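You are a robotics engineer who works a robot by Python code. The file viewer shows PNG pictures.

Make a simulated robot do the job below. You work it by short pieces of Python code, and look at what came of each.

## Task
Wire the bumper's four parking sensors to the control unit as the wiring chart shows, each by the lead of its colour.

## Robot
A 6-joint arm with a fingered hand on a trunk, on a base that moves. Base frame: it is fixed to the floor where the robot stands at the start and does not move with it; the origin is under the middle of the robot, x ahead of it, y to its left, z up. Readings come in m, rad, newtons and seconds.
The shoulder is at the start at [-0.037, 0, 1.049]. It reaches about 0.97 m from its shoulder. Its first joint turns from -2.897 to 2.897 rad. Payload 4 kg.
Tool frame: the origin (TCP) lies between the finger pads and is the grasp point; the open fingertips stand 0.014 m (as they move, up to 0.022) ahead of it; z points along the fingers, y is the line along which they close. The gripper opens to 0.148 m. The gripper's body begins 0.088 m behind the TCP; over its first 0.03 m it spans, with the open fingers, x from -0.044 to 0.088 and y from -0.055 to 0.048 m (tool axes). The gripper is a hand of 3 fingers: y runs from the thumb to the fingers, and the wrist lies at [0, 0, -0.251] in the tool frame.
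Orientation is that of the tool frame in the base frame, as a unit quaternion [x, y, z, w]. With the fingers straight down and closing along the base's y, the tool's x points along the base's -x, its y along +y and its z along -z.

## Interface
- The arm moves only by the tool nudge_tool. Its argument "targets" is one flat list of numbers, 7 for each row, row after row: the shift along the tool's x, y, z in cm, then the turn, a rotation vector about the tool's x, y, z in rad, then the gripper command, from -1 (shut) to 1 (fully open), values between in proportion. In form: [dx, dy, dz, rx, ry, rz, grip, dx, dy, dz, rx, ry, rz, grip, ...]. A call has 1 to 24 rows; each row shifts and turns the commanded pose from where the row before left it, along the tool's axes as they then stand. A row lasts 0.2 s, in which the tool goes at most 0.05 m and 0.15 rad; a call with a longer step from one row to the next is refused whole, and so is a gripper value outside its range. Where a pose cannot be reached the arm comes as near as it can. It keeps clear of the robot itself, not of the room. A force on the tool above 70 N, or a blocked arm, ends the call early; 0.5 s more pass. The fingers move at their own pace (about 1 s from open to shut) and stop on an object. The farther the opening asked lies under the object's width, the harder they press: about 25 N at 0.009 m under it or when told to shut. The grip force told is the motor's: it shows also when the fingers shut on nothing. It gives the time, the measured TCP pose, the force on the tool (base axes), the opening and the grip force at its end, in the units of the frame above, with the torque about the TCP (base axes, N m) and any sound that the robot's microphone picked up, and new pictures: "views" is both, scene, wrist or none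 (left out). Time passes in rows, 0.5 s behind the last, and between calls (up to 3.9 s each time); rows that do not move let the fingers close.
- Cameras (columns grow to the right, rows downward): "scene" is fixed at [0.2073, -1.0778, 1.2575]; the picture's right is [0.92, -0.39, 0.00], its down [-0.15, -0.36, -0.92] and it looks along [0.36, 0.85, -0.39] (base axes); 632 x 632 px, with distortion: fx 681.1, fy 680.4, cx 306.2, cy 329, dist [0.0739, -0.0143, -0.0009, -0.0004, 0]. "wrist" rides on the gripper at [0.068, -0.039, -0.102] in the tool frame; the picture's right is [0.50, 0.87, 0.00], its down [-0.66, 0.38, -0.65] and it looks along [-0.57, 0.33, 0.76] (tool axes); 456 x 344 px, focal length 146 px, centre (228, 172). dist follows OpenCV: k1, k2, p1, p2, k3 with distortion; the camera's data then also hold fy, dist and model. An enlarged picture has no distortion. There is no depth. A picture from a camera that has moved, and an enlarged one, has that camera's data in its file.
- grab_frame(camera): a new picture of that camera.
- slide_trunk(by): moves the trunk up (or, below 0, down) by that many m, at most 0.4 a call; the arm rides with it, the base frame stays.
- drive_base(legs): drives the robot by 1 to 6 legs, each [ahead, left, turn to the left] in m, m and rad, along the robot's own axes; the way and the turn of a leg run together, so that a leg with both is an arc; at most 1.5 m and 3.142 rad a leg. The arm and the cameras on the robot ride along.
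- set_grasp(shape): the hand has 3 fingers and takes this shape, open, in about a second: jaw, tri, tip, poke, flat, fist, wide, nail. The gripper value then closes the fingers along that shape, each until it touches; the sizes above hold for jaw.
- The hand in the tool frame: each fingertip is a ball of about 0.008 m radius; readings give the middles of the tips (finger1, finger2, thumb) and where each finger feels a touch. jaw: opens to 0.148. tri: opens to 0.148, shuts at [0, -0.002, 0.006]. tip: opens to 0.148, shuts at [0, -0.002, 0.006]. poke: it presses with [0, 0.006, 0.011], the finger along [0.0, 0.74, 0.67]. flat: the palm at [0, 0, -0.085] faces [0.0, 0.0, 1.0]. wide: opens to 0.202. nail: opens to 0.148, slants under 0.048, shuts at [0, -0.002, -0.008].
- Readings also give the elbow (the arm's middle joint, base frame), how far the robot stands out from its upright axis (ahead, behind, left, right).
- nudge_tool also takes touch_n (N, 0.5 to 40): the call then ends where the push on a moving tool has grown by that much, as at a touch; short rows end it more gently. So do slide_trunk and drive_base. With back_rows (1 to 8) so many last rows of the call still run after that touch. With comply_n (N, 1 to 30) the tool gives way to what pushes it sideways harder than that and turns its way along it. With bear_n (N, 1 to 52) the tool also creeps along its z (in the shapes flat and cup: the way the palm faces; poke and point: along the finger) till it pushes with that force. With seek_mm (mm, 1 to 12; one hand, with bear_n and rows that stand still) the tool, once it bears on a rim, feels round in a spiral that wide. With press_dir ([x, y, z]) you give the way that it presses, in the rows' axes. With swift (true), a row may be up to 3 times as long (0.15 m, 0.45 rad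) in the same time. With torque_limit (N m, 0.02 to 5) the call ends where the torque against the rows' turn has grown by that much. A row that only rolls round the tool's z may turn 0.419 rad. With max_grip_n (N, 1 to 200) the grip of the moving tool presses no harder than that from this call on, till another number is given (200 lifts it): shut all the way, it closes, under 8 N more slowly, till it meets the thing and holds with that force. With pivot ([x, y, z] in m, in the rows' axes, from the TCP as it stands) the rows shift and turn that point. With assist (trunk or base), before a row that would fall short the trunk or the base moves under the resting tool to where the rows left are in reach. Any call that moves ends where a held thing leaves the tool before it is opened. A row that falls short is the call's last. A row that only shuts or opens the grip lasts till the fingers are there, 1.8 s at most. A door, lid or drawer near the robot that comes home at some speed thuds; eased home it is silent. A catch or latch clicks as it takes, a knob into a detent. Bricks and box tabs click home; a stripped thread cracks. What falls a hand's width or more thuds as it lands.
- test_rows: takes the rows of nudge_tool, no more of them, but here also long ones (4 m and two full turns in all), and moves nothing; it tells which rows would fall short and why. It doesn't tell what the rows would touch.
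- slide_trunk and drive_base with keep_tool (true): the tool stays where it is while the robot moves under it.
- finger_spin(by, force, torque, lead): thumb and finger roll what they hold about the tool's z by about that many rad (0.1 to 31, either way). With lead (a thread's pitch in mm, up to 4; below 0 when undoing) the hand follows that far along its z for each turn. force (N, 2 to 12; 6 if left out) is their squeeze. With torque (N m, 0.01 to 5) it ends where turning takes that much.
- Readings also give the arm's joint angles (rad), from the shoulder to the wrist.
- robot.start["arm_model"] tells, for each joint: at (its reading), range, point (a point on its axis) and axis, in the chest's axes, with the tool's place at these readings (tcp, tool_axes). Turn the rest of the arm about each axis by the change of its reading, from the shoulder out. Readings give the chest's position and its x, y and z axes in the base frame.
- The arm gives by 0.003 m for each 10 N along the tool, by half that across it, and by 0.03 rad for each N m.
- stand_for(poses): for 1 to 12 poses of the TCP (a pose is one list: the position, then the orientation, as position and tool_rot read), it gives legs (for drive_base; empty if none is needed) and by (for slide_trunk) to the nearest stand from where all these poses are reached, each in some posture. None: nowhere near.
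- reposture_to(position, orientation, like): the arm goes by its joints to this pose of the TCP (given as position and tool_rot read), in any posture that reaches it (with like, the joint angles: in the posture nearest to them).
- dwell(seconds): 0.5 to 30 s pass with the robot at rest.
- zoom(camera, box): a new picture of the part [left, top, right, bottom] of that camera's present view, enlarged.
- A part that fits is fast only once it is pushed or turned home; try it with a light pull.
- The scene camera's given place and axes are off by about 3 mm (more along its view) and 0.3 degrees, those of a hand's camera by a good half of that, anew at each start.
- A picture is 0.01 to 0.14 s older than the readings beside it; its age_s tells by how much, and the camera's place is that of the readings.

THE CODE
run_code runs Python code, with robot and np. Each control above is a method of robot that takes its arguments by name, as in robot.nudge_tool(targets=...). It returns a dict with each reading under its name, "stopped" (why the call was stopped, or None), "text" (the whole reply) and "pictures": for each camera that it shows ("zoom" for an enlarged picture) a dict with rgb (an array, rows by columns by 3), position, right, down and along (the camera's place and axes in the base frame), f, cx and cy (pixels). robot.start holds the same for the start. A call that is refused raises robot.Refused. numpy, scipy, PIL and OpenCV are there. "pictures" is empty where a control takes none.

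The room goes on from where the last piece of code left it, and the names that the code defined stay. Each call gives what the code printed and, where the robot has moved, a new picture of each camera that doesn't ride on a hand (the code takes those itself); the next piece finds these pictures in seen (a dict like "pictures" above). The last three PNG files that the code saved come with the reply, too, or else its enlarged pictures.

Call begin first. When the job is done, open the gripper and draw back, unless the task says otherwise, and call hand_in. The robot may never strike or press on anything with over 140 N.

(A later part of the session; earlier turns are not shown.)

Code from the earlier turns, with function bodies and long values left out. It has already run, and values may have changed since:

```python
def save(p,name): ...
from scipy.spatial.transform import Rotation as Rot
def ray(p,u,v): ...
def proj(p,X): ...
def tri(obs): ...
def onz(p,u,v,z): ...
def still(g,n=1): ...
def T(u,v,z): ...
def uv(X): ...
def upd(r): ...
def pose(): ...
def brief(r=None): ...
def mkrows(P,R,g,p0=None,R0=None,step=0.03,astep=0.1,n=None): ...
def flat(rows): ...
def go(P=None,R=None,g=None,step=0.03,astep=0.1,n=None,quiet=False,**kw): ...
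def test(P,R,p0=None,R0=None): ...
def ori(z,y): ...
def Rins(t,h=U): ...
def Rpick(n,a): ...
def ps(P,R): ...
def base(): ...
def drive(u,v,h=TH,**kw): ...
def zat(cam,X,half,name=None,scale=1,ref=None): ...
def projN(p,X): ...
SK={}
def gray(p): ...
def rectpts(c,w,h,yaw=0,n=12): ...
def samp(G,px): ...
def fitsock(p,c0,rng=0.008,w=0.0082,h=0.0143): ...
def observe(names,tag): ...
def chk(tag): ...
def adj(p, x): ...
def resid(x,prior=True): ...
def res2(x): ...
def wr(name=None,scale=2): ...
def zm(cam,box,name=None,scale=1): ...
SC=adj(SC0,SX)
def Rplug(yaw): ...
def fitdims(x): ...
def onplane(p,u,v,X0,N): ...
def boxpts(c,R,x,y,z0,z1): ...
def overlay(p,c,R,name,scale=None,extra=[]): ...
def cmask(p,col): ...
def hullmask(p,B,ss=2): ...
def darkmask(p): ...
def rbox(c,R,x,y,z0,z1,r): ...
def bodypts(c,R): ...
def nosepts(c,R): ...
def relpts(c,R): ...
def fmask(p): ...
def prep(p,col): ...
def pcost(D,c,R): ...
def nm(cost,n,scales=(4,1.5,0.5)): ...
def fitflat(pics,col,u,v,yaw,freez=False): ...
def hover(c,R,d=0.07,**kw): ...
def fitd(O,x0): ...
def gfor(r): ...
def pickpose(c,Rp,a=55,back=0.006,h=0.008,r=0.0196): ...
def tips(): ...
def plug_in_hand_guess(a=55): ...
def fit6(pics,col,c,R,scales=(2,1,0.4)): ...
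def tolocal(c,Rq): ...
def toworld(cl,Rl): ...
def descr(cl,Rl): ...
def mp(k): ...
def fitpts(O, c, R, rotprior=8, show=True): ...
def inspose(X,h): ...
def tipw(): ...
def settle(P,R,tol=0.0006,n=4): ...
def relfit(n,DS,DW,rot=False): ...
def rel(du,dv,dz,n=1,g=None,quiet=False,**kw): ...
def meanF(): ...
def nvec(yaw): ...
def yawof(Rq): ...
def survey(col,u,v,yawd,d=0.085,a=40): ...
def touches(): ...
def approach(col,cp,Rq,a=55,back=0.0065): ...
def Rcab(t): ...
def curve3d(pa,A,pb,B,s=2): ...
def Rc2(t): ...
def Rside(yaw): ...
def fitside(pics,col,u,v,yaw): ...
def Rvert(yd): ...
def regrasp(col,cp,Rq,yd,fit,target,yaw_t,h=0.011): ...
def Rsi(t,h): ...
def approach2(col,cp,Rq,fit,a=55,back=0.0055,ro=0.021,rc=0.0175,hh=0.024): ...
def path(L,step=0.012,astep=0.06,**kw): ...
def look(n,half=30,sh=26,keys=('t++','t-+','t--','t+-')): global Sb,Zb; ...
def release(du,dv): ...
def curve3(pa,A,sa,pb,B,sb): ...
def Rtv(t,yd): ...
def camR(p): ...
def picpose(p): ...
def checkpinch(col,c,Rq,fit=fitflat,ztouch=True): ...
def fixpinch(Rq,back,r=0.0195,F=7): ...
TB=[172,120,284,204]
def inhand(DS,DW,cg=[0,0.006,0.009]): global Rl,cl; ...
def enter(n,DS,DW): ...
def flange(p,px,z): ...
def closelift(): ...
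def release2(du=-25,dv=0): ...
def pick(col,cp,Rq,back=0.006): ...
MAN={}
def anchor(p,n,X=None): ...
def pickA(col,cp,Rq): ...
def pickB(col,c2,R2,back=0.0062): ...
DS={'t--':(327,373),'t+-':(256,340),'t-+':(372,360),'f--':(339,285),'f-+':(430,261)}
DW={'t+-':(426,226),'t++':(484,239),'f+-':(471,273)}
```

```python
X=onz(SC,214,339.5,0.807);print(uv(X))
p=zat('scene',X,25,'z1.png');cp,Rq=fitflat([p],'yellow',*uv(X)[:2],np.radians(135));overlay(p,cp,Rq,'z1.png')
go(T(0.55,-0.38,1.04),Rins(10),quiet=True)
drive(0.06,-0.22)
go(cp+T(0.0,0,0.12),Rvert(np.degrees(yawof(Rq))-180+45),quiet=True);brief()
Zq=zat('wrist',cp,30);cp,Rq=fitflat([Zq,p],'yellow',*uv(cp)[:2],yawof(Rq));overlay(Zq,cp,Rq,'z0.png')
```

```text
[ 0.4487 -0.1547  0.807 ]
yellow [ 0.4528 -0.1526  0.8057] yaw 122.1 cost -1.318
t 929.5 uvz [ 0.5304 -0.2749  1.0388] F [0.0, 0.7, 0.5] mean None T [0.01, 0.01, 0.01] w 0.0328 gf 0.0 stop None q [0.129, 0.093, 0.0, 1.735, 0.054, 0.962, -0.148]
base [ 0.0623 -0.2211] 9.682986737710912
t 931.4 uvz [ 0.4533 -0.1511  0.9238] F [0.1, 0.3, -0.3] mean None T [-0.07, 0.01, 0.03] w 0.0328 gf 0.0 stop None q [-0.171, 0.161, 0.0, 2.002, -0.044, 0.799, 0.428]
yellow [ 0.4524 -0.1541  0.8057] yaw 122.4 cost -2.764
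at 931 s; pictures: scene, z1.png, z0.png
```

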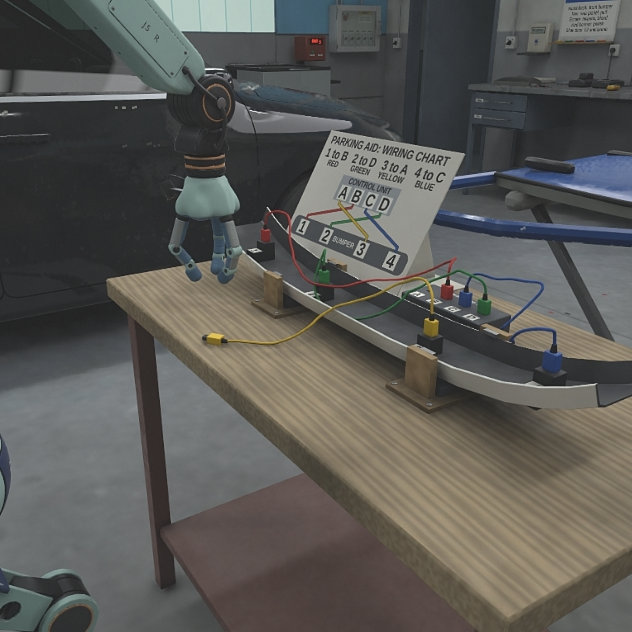

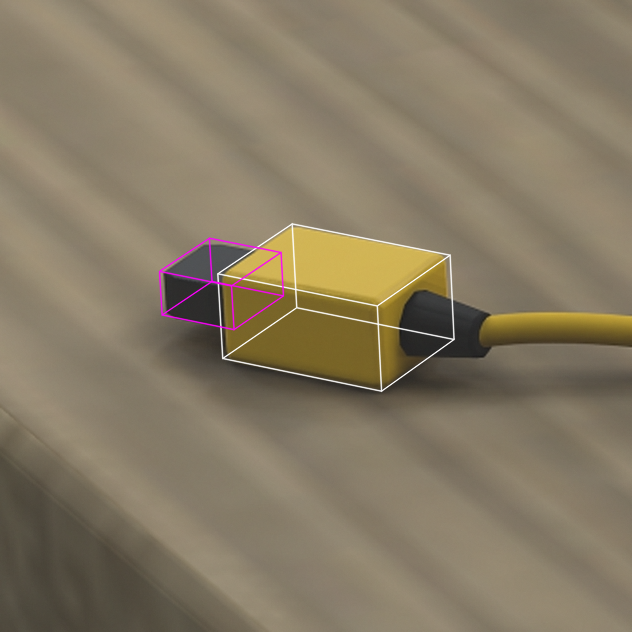

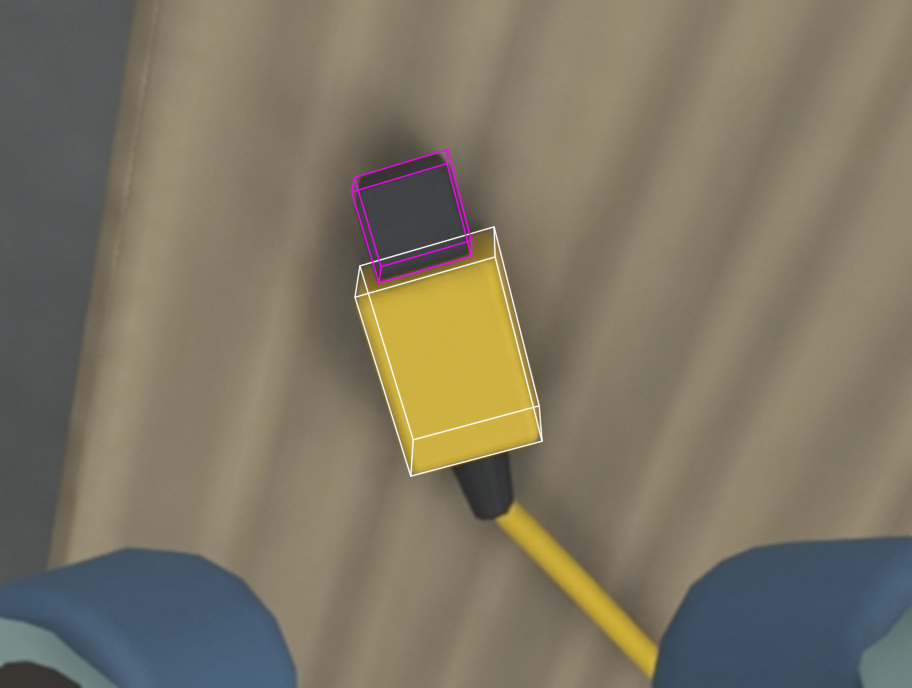

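```python
n=Rq.apply([0,0,1])
Pp,Rr=pickpose(cp,Rq,a=55,back=0.005,h=0.009,r=0.021)
print(test(cp+[0,0,0.13]-0.02*n,Rpick(n,25))[:400])
print(test(Pp+[0,0,0.07],Rr)[:400])
print(test(Pp,Rr)[:400])
for nm_,l in (('wrist',[0,0,-0.251]),('cam',[0.09,-0.05,-0.11]),('body-low',[0,0.048,-0.1]),('body-x',[0.088,0.048,-0.1])): print(nm_,uv(Pp+Rr.apply(l)))
```

```text
every row is in reach
fingertips at the last pose, as now bent (base frame): [[0.507, -0.079, 0.928], [0.477, -0.107, 0.928], [0.47, -0.07, 0.943]]
every row is in reach
fingertips at the last pose, as now bent (base frame): [[0.492, -0.063, 0.88], [0.462, -0.091, 0.88], [0.463, -0.062, 0.909]]
every row is in reach
fingertips at the last pose, as now bent (base frame): [[0.492, -0.063, 0.81], [0.462, -0.091, 0.81], [0.463, -0.062, 0.839]]
wrist [ 0.5648 -0.3309  0.9647]
cam [ 0.5634 -0.1609  0.9248]
body-low [ 0.5132 -0.2497  0.8388]
body-x [ 0.5875 -0.2025  0.8388]
at 931 s; pictures: scene
```

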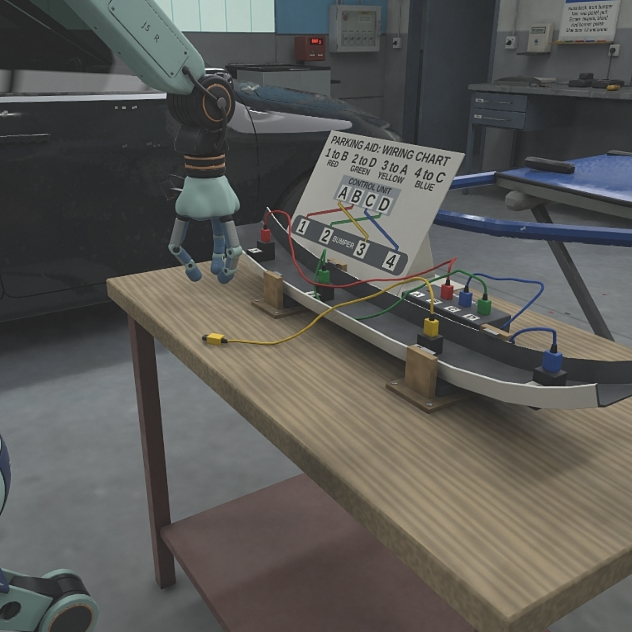

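```python
c2,R2=pickA('yellow',cp,Rq)
```

```text
yellow [ 0.4503 -0.1534  0.8057] yaw 123.5 cost -1.367
t 941.6 uvz [ 0.4521 -0.158   0.8216] F [0.4, 1.1, 2.3] mean None T [0.0, -0.01, -0.02] w 0.0333 gf 0.0 stop stopped in row 14: the force on the tool changed by as much as was asked; the commanded pose now lies on the row's line, as far along as the tool got q [0.199, 0.78, 0.0, 1.597, 0.66, 1.424, 0.396]
   > touch: [[0.0229, 0.0183, 0.0117], [-0.0244, 0.0182, 0.0093], -]
   > stopped in row 14: the force on the tool changed by as much as was asked; the commanded pose now lies on the row's line, as far along as the tool got
   err mm [-0.2817 -1.867   6.8574] deg 0.35
[array([ 0.4696, -0.1491,  0.8094]), array([ 0.4355, -0.1711,  0.8101]), array([ 0.441 , -0.1426,  0.8379])]
dz -1.7
yellow [ 0.4515 -0.1542  0.8057] yaw 123.6 cost -1.295
pinch mid in plug frame mm (x, down, nose) [-2.4307 -2.2    -5.5037] yaw err 0.8
dz -1.3
yellow [ 0.4512 -0.154   0.8057] yaw 123.5 cost -1.296
pinch mid in plug frame mm (x, down, nose) [-1.3806 -2.2    -5.8855] yaw err 0.7
at 942 s; pictures: scene, z0.png
```

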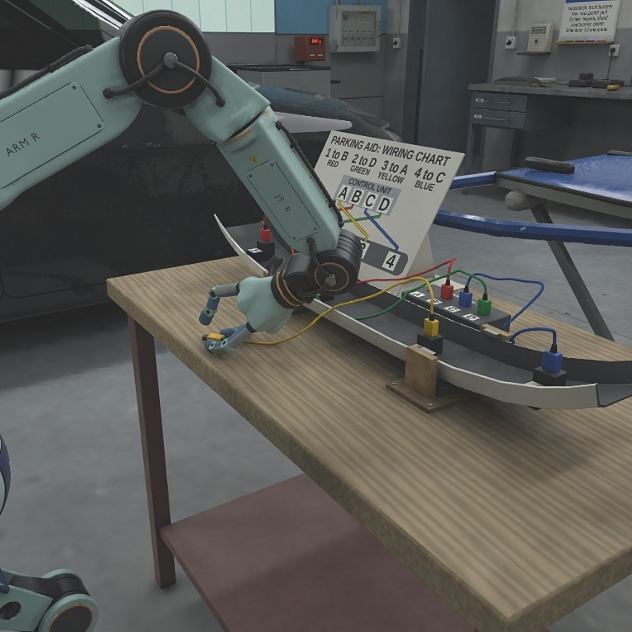

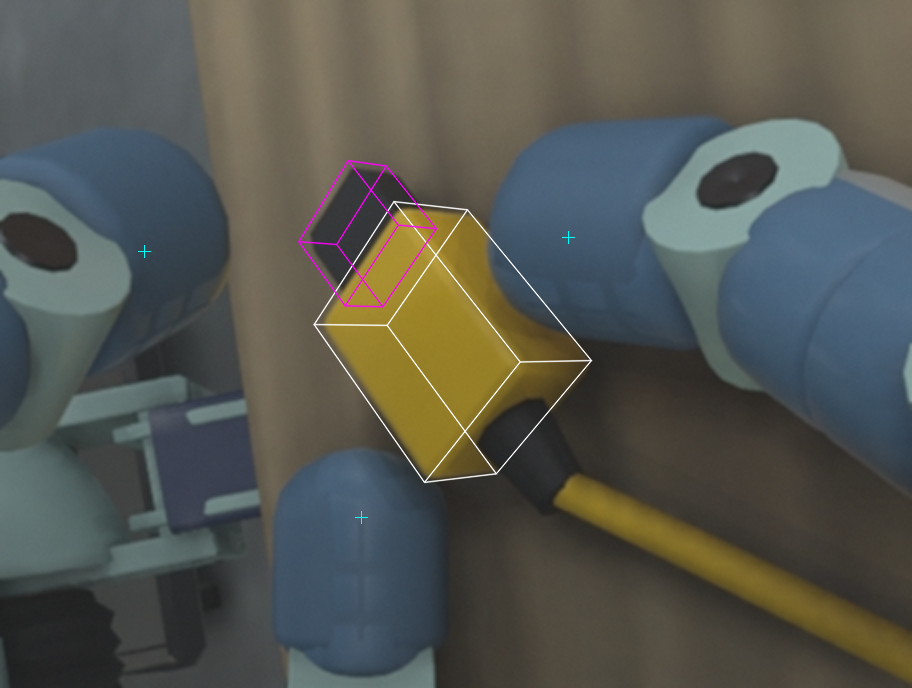

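```python
ok,c2,R2=pickB('yellow',c2,R2,back=0.0053);print(ok)
```

```text
t 946.9 uvz [ 0.4548 -0.1574  0.8201] F [-1.0, 0.4, 6.5] mean None T [0.01, 0.03, -0.03] w 0.0248 gf 0.1 stop stopped in row 11: the force on the tool changed by as much as was asked; the commanded pose now lies on the row's line, as far along as the tool got q [0.197, 0.787, 0.0, 1.588, 0.661, 1.426, 0.4]
   > touch: [[0.0196, 0.0156, 0.0112], [-0.0202, 0.0165, 0.0116], -]
   > stopped in row 11: the force on the tool changed by as much as was asked; the commanded pose now lies on the row's line, as far along as the tool got
   moved mm [ 1.6737 -0.2981 -4.5   ]
[[0.0164, 0.0091, 0.0053], [-0.0166, 0.0089, 0.0063], [0.0001, -0.0209, 0.0055]]
dz -1.1
yellow [ 0.4502 -0.1532  0.8057] yaw 123.5 cost -1.192
pinch mid in plug frame mm (x, down, nose) [ 0.2305 -2.2    -5.5969] yaw err 0.6
t 949.6 uvz [ 0.455  -0.1579  0.8182] F [0.5, -0.6, -0.2] mean [0.0, -0.12, 1.08] T [-0.01, 0.04, -0.03] w 0.01 gf 12.0 stop None q [0.197, 0.789, 0.0, 1.588, 0.661, 1.424, 0.398]
   > touch: [[0.0087, 0.0057, 0.0053], [-0.009, 0.0065, 0.0045], [-0.0001, 0.0012, 0.0075]]
   moved mm [ 0.1092 -0.5273 -1.9   ]
[[0.014, 0.006, 0.0057], [-0.0138, 0.0068, 0.0054], [-0.0002, -0.0038, 0.0044]]
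t 951.0 uvz [ 0.4536 -0.1569  0.8394] F [0.8, -0.5, -0.7] mean None T [0.02, 0.0, 0.01] w 0.009 gf 12.3 stop None q [0.199, 0.745, 0.0, 1.604, 0.658, 1.445, 0.415]
   > touch: [[0.0085, 0.0069, 0.0057], [-0.0078, 0.0058, 0.0046], [0.0008, 0.0011, 0.0065]]
   moved mm [-1.3365  1.0507 21.2   ]
[[0.014, 0.006, 0.0057], [-0.0138, 0.0068, 0.0054], [-0.0002, -0.0038, 0.0044]]
[[0.014, 0.006, 0.0057], [-0.0138, 0.0068, 0.0054], [-0.0007, -0.0052, 0.0042]] touch: [[0.0089, 0.0066, 0.0043], [-0.0094, 0.0064, 0.005], [0.0003, 0.0014, 0.0063]] 0.0101
closed
True
at 954 s; pictures: scene, z0.png, z1.png, z2.png
```

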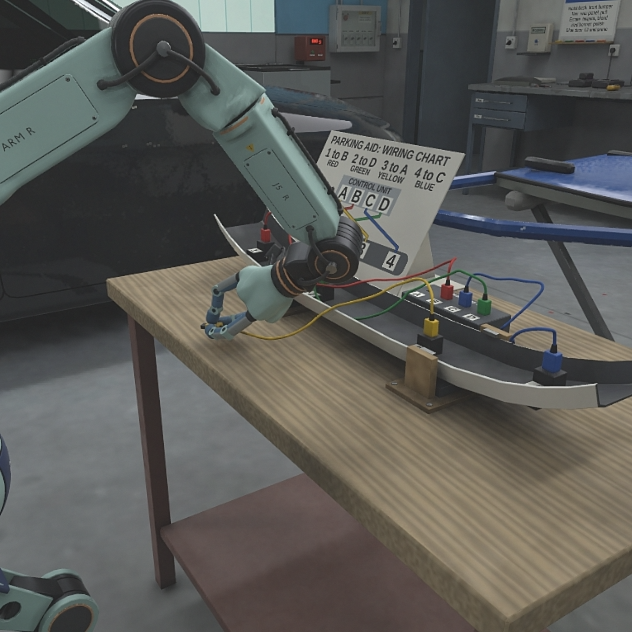

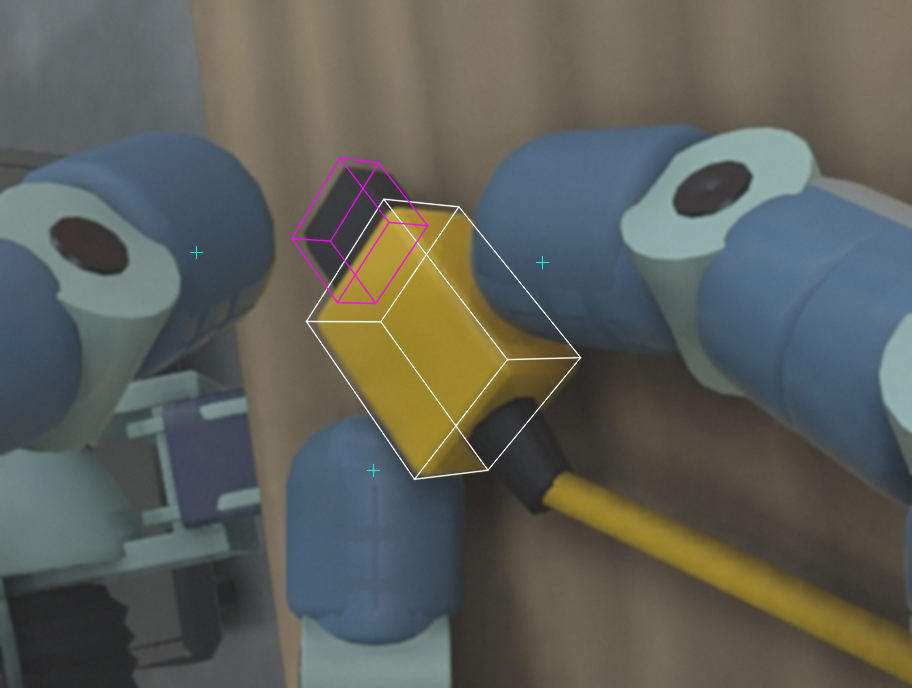

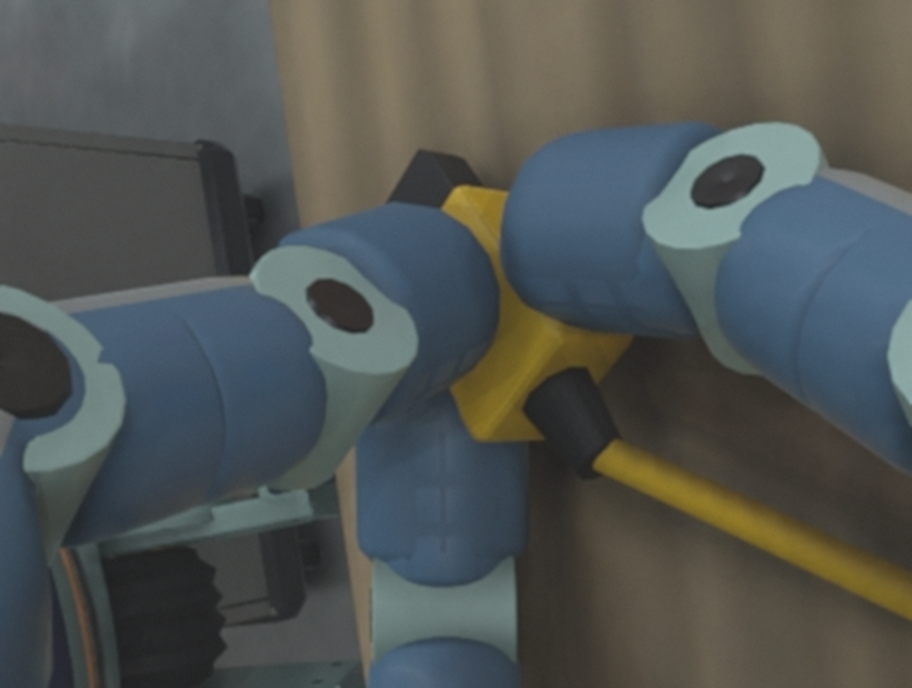

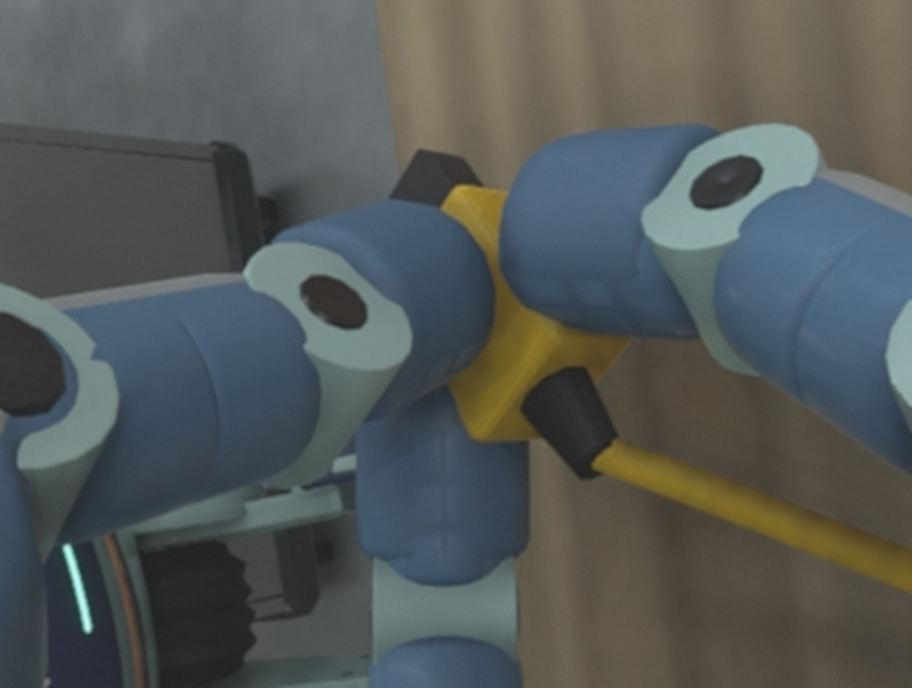

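```python
Rm3=Rot.from_rotvec([0,0,-0.85])*Rins(8);Rm4=Rot.from_rotvec([0,0,-0.4])*Rins(18)
path([(T(0.50,-0.20,0.925),Rpick(nvec(np.radians(112)),40)),(T(0.56,-0.24,1.01),Rm3)],step=0.010)
zm('scene',[200,130,560,490],'z1.png');wr('z0.png')
```

```text
t 960.1 uvz [ 0.5622 -0.2394  1.0109] F [0.1, -0.7, 0.3] mean None T [0.0, 0.03, 0.02] w 0.0092 gf 11.8 stop None q [-0.014, 0.239, 0.0, 1.6, -0.126, 1.035, 0.92]
   > touch: [[0.0092, 0.0063, 0.0049], [-0.0093, 0.0061, 0.0044], [-0.0002, 0.0008, 0.0072]]
[[0.014, 0.006, 0.0057], [-0.0138, 0.0068, 0.0054], [-0.0007, -0.0052, 0.0042]]
at 960 s; pictures: scene, z1.png, z0.png
```

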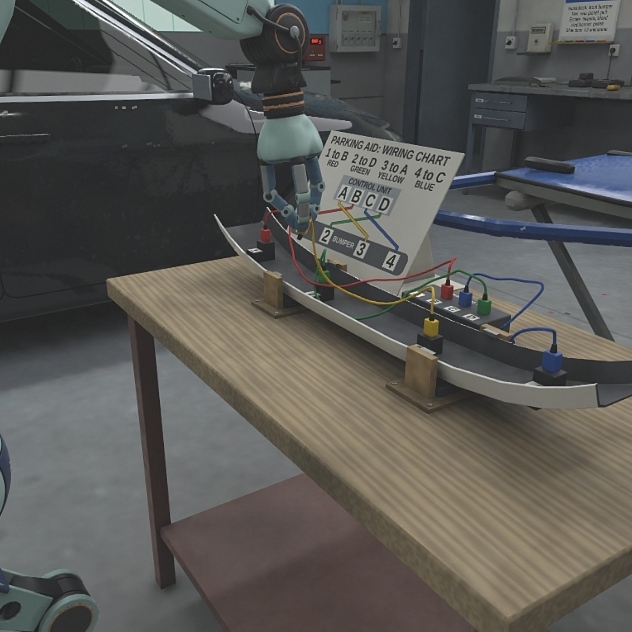

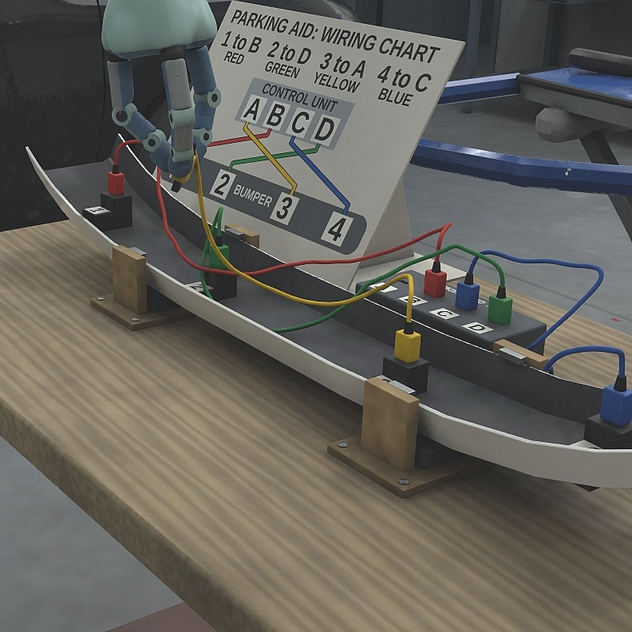

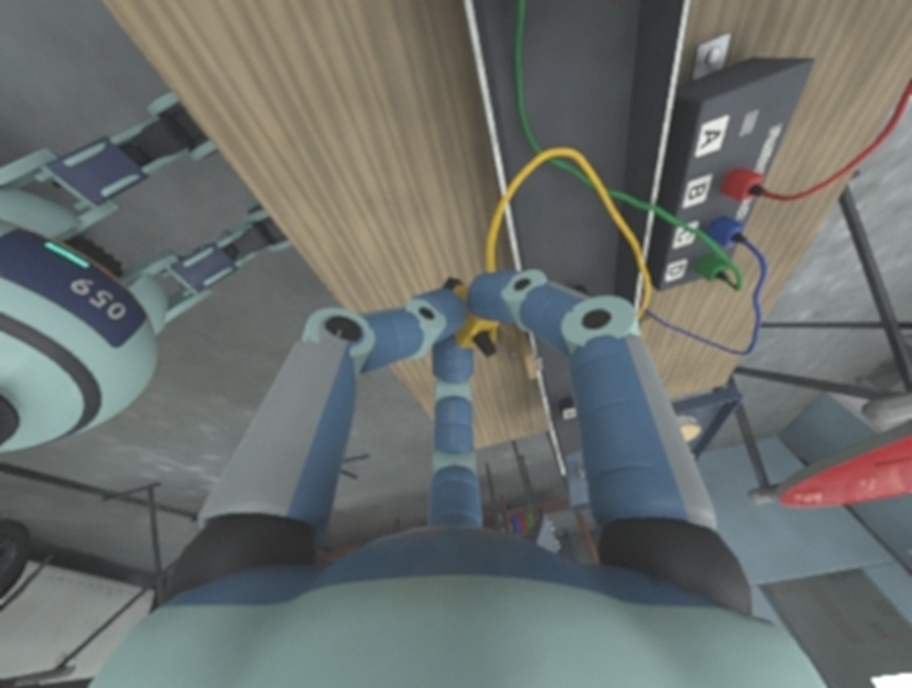

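```python
drive(0.17,-0.20,touch_n=3)
path([(T(0.72,-0.27,1.04),Rm4),(T(0.78,-0.285,1.03),Rins(28))],step=0.008,touch_n=2.5)
zm('scene',[360,160,540,340],'z2.png');wr('z0.png');Zb=zm('wrist',TB,'z3.png',2);Sb=zat('scene',pose()[0]-[0,0,0.005],28,'z1.png')
```

```text
t 963.2 uvz [ 0.6697 -0.2172  1.0106] F [-0.6, 0.0, -0.8] mean None T [-0.01, 0.0, -0.01] w 0.0092 gf 11.7 stop None q [-0.014, 0.237, 0.0, 1.6, -0.124, 1.037, 0.92]
   > touch: [[0.0092, 0.0063, 0.0052], [-0.0087, 0.0059, 0.0047], [-0.0008, 0.0005, 0.0067]]
base [ 0.1673 -0.1973] 10.198648753328653
t 969.7 uvz [ 0.7781 -0.2865  1.0302] F [-0.3, -0.1, -0.4] mean None T [-0.01, 0.05, 0.0] w 0.0089 gf 11.9 stop None q [0.18, 0.297, 0.0, 1.529, 0.178, 0.661, -0.283]
   > touch: [[0.0093, 0.005, 0.005], [-0.0087, 0.0066, 0.0044], [-0.0002, 0.002, 0.0065]]
[[0.0144, 0.0055, 0.0055], [-0.0138, 0.0068, 0.0054], [-0.0005, -0.0031, 0.0038]]
at 970 s; pictures: scene, z0.png, z3.png, z1.png
```

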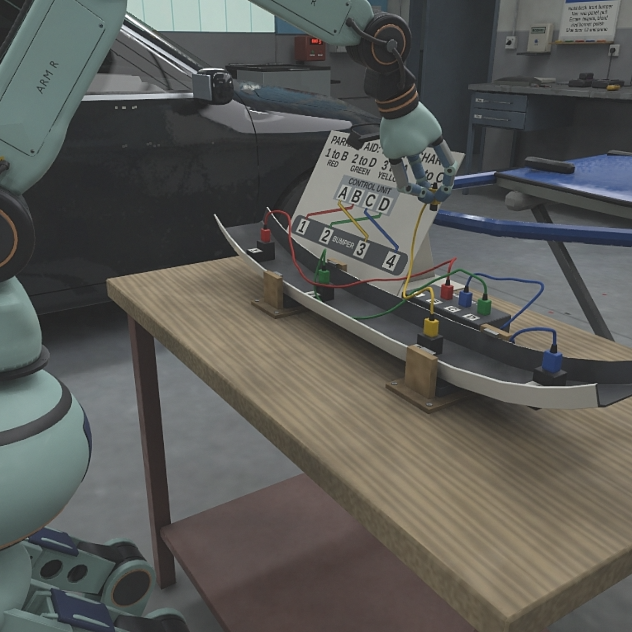

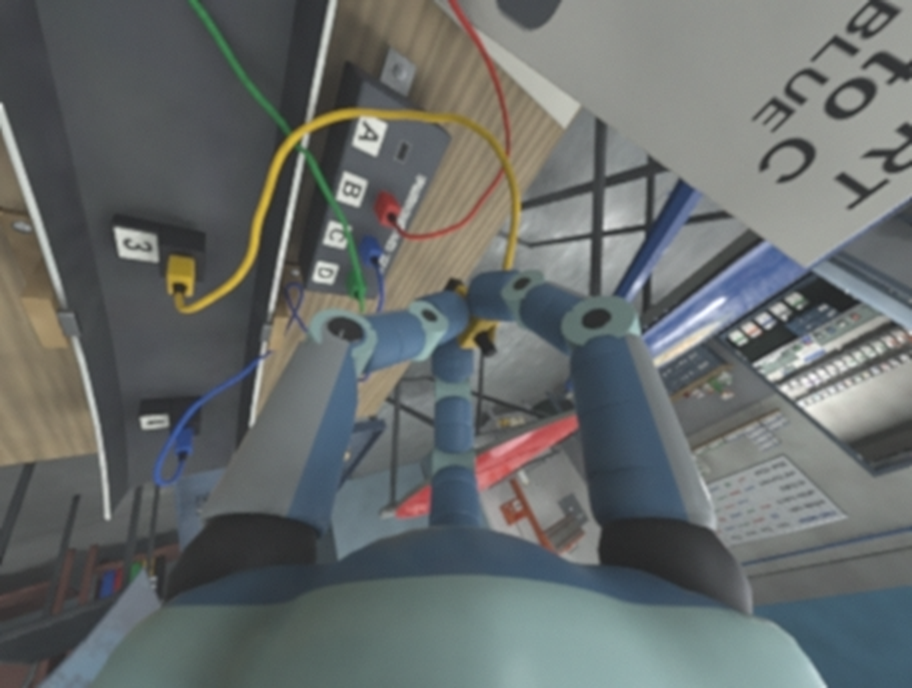

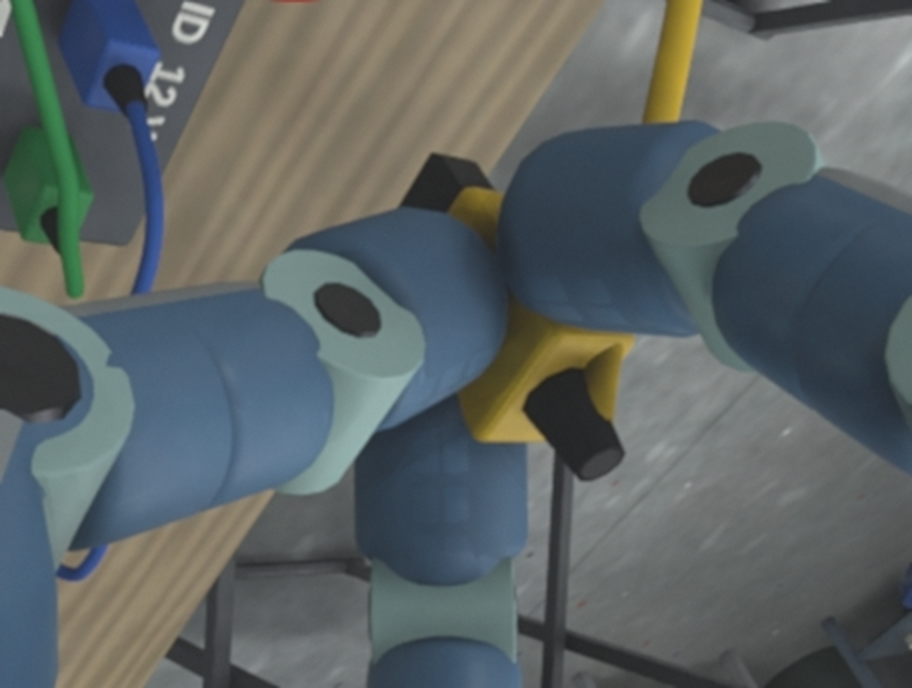

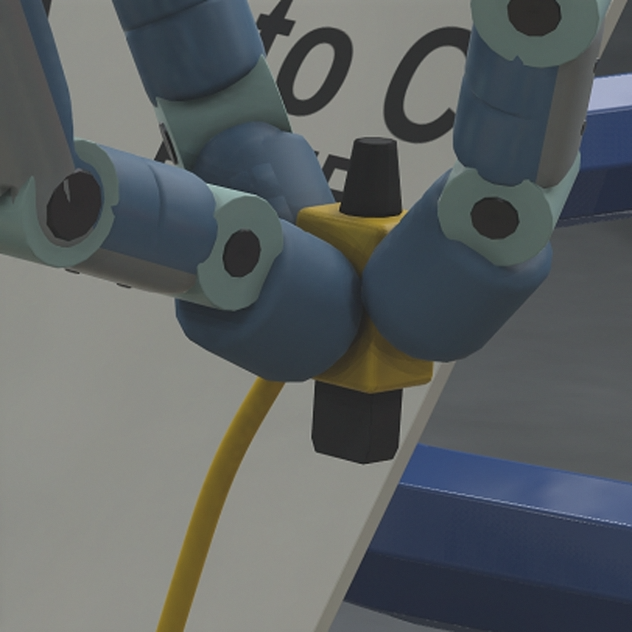

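```python
DS={'t--':(363,464),'t+-':(314,452),'t-+':(396,459),'f--':(367,393),'f-+':(432,381),'b+-':(298,209)}
DW={'t+-':(434,153),'t++':(473,162),'f+-':(466,187),'b--':(478,440),'b++':(633,338),'relend':(600,464)}
inhand(DS,DW)
P,R=inspose(SK['A'],0.04);print(uv(P),uv(R.apply([0,0,1])))
go(P+[0,0,0.05],R,step=0.005,astep=0.03,touch_n=3,quiet=True)
go(P,R,step=0.004,astep=0.03,touch_n=3)
zm('scene',[370,200,510,340],'z1.png');wr('z0.png')
```

```text
res mm [ 0.1  0.1  0.2 -0.  -0.3 -0.   0.7 -0.1 -0.2  0.1 -0.2 -0.  -0.  -0.  -0.3 -0.1  0.4 -0.1 -0.1  0.1  0.2  0.2 -0.1 -0.1] scene off [-1.6136  1.3981  0.6851]
local c [-0.0013  0.0071  0.0084] nose [-0.0138 -0.4586  0.8885] angle from z 27.3 x [ 0.9999 -0.0107  0.0099] tip [-0.0016 -0.0034  0.0288]
nose world [ 0.0142 -0.0145 -0.9998] x [-0.0065  0.9999 -0.0146]
local c [-0.0003  0.0073  0.0108] nose [-0.0131 -0.4584  0.8886] angle from z 27.3 x [ 0.9999 -0.0119  0.0086] tip [-0.0006 -0.0033  0.0312]
[ 0.7956 -0.272   0.9261] [ 0.4586  0.005  -0.8886]
t 975.6 uvz [ 0.7953 -0.2745  0.9272] F [0.2, -0.4, -0.9] mean None T [0.0, 0.01, 0.02] w 0.0089 gf 12.4 stop None q [0.147, 0.459, 0.0, 1.574, 0.208, 0.466, -0.283]
   > touch: [[0.0092, 0.0053, 0.0045], [-0.009, 0.0067, 0.0051], [0.0004, 0.0016, 0.0063]]
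   err mm [ 0.1313 -2.5205  1.1146] deg 0.07
at 976 s; pictures: scene, z1.png, z0.png
```

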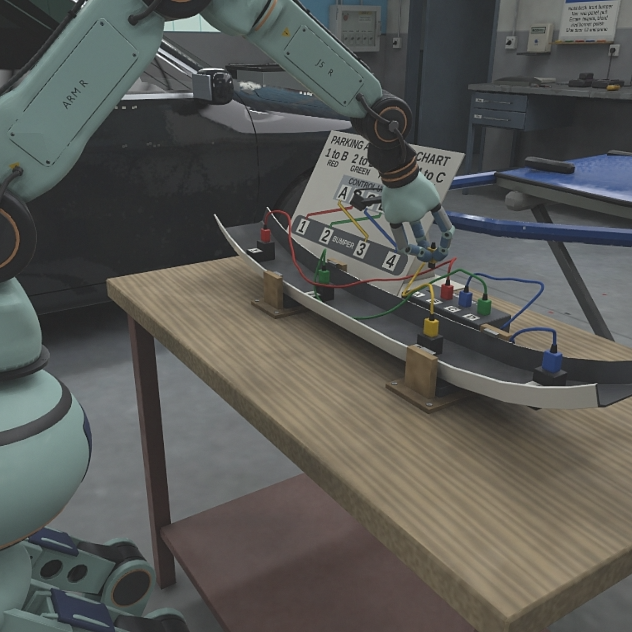

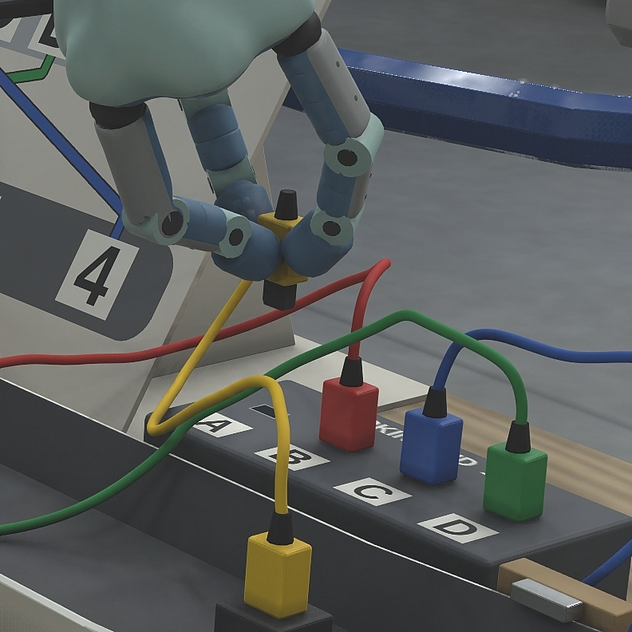

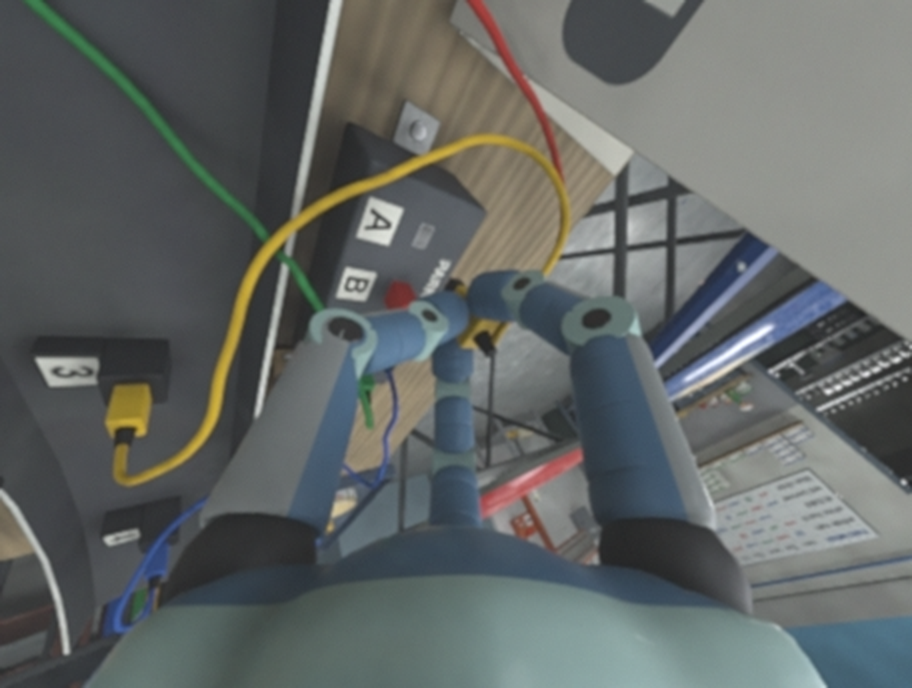

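```python
P,R=inspose(SK['A'],0.007)
go(P,R,step=0.002,astep=0.03,touch_n=3)
look('A',sh=21)
```

```text
t 979.6 uvz [ 0.7958 -0.2711  0.8921] F [-0.1, 1.1, -0.3] mean None T [-0.01, 0.01, 0.0] w 0.0089 gf 12.1 stop None q [0.14, 0.506, 0.0, 1.602, 0.234, 0.391, -0.307]
   > touch: [[0.0078, 0.0049, 0.0043], [-0.0091, 0.0056, 0.0055], [-0.0003, 0.0023, 0.0057]]
   err mm [ 0.0313  0.9795 -0.9854] deg 0.07
tip-socket mm (by readings) [0.2113 0.9549 6.018 ]
wrist socket seen off [ 0.724  -0.0445  0.    ] 11.7 at px [396. 246.] {'t++': (474, 240), 't-+': (421, 325), 't--': (371, 316), 't+-': (424, 228)}
scene socket seen off [0.0968 0.5606 0.    ] 6.5 at px [305. 409.] {'t++': (297, 342), 't-+': (356, 367), 't--': (318, 376), 't+-': (259, 351)}
at 980 s; pictures: scene, z0.png, z1.png
```

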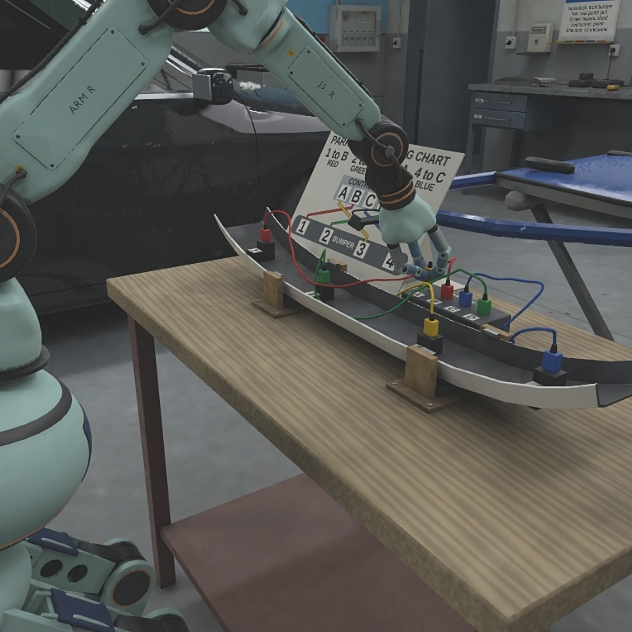

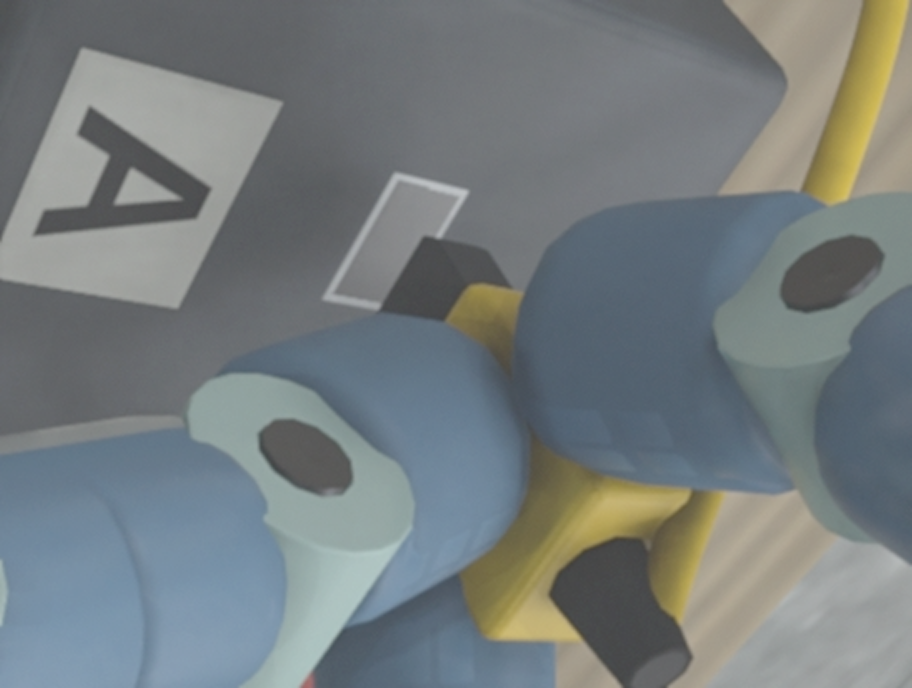

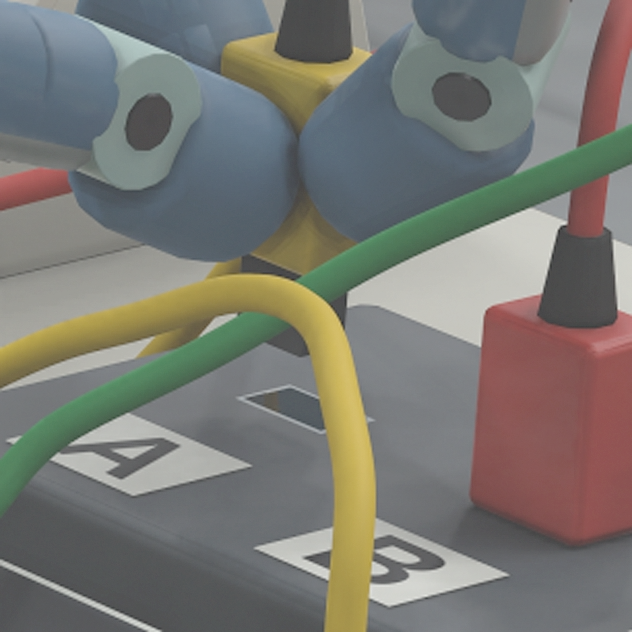

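```python
MAN['scene']=(306,409.5)
DS={'t--':(301,357),'b+-':(223,44)}
DW={'t+-':(425,236),'t++':(482,247),'f+-':(470,283)}
d,RR=relfit('A',DS,DW);dd=uv(d)*1000;MAN.clear()
rel(-dd[0],-dd[1],-dd[2]+4,4,touch_n=3)
look('A',sh=21)
```

```text
res [-0.1  0.2  0.1 -0.1  0.  -0.  -0.4  0.   0.5  0. ]
tip rel socket mm [-1.7917  1.6388  8.2244] nose [ 0.0003  0.0003 -1.    ] x [0.009  1.     0.0003]
t 980.8 uvz [ 0.7961 -0.2718  0.8862] F [0.2, -0.1, -0.3] mean None T [-0.02, -0.03, 0.03] w 0.0089 gf 11.7 stop None q [0.141, 0.518, 0.0, 1.597, 0.241, 0.384, -0.316]
   > touch: [[0.009, 0.0048, 0.0044], [-0.0086, 0.0053, 0.0043], [-0.0005, 0.0013, 0.0061]]
   moved mm [ 0.271  -0.7593 -5.9   ]
tip-socket mm (by readings) [0.5183 0.1475 0.1327]
wrist socket seen off [-1.3974  1.3787  0.    ] 2.4 at px [396. 246.] {'t++': (460, 222), 't-+': (406, 308), 't--': (355, 299), 't+-': (409, 210)}
scene socket seen off [0.0888 0.5332 0.    ] -4.0 at px [305. 379.] {'t++': (300, 362), 't-+': (358, 386), 't--': (321, 396), 't+-': (262, 371)}
at 981 s; pictures: scene, z0.png, z1.png
```

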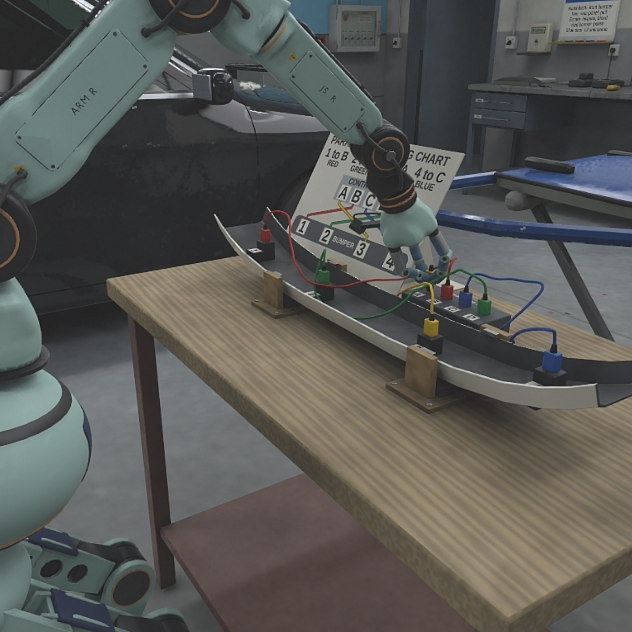

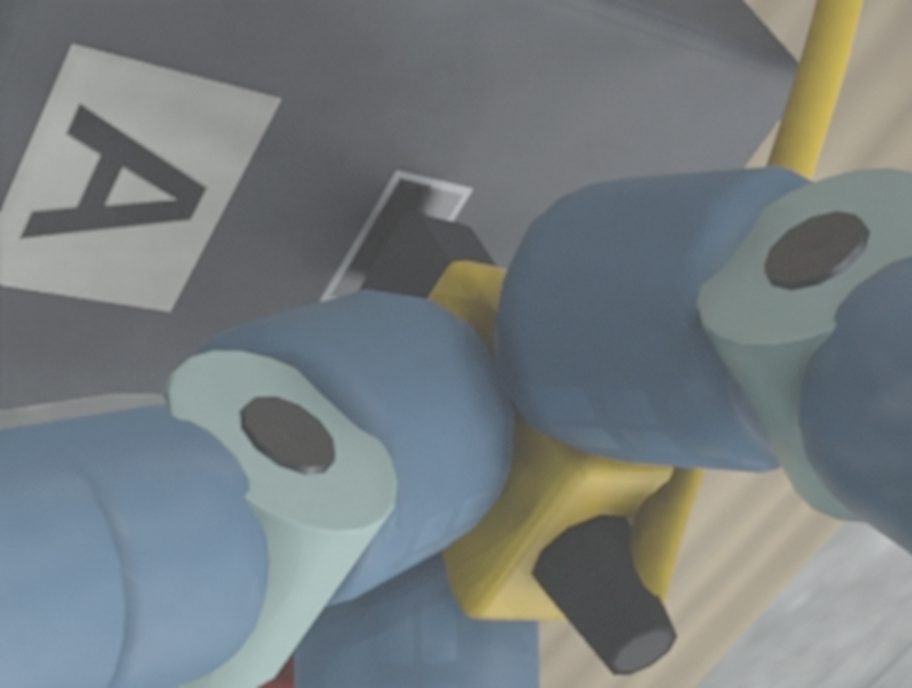

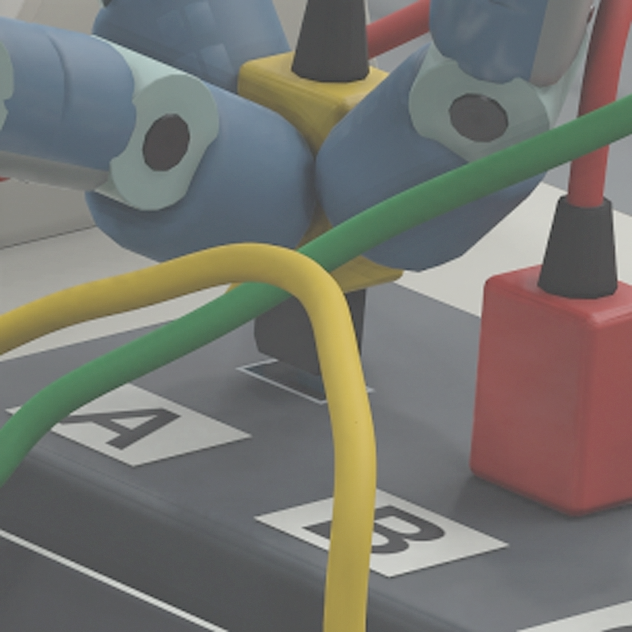

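```python
MAN['scene']=(306,379.5);MAN['wrist']=(396.5,245)
DS={'t--':(317,376),'t+-':(258,351),'b+-':(240,63),'f-+':(402,280)}
DW={'t+-':(409,212),'t++':(466,224),'f+-':(454,260)}
enter('A',DS,DW);MAN.clear()
```

```text
res [ 0.   0.1  0.   0.1  0.1 -0.1 -0.1 -0.2 -0.  -0.  -0.4 -0.   0.5  0. ]
tip rel socket mm [-0.0665  0.0001  2.4946] nose [ 0.0015 -0.0012 -1.    ] x [ 0.0094  1.     -0.0012]
t 983.8 uvz [ 0.7962 -0.2738  0.8819] F [-0.9, 0.6, -0.4] mean None T [0.02, -0.01, -0.04] w 0.0089 gf 12.3 stop stopped in row 9: the force on the tool changed by as much as was asked; the commanded pose now lies on the row's line, as far along as the tool got q [0.143, 0.527, 0.0, 1.599, 0.25, 0.374, -0.326]
   > touch: [[0.009, 0.0055, 0.005], [-0.0084, 0.0058, 0.0045], [0.0, 0.0018, 0.0057]]
   > stopped in row 9: the force on the tool changed by as much as was asked; the commanded pose now lies on the row's line, as far along as the tool got
   moved mm [ 0.2926 -1.7789 -3.6   ]
tip-socket mm (by readings) [ 0.6414 -1.7626 -4.182 ]
wrist socket seen off [0.0882 0.6283 0.    ] 2.7 at px [419. 255.] {'t++': (445, 208), 't-+': (391, 294), 't--': (340, 285), 't+-': (393, 197)}
scene socket seen off [-5.4344  5.3344  0.    ] -5.1 at px [256. 352.] {'t++': (311, 372), 't-+': (358, 393), 't--': (328, 400), 't+-': (280, 380)}
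at 984 s; pictures: scene, z0.png, z1.png
```

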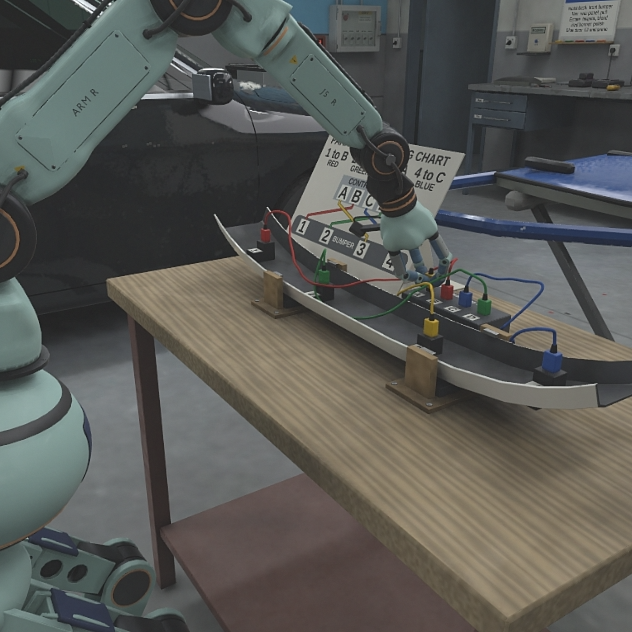

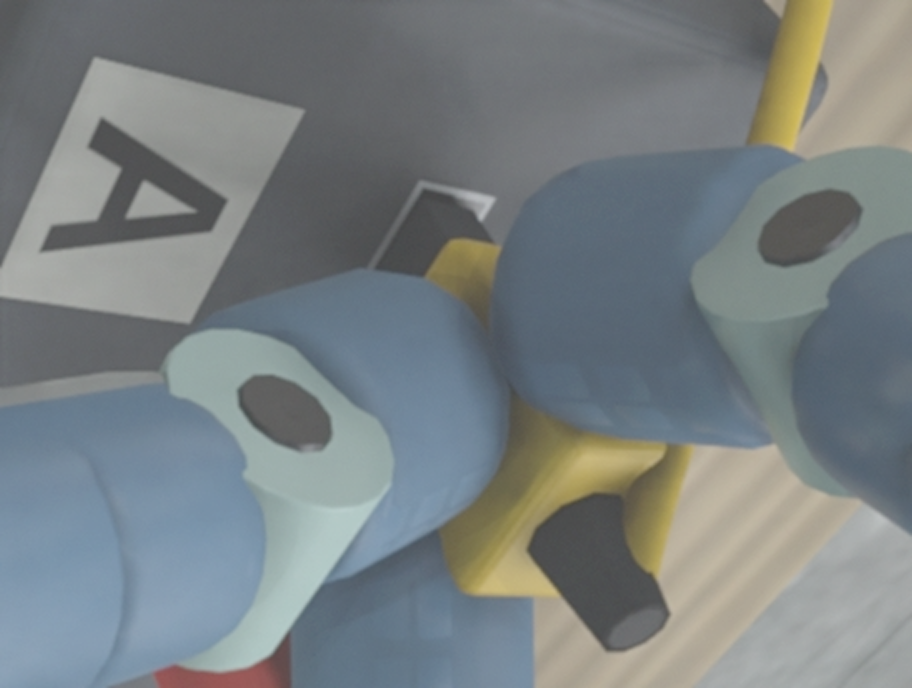

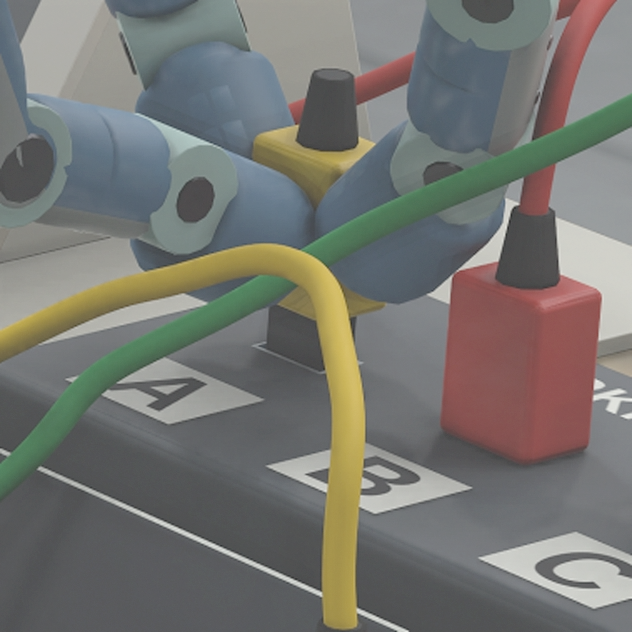

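```python
rel(0,0,0,2,max_grip_n=20,quiet=True)
r=rel(0,0,-16,19,touch_n=17)
Sb=zat('scene',SK['A']+[0,0,0.01],24,'z1.png');zm('wrist',TB,'z0.png',2)
```

```text
t 988.4 uvz [ 0.7949 -0.2735  0.873 ] F [-1.9, -0.2, 9.8] mean None T [-0.05, -0.06, -0.04] w 0.0091 gf 19.5 stop None q [0.141, 0.541, 0.0, 1.609, 0.265, 0.346, -0.342]
   > touch: [[0.0089, 0.0058, 0.0054], [-0.0088, 0.006, 0.0049], [-0.0003, 0.0032, 0.0053]]
   > heard: snap
   moved mm [-1.3783  0.2455 -8.7   ]
at 988 s; pictures: scene, z1.png, z0.png
```

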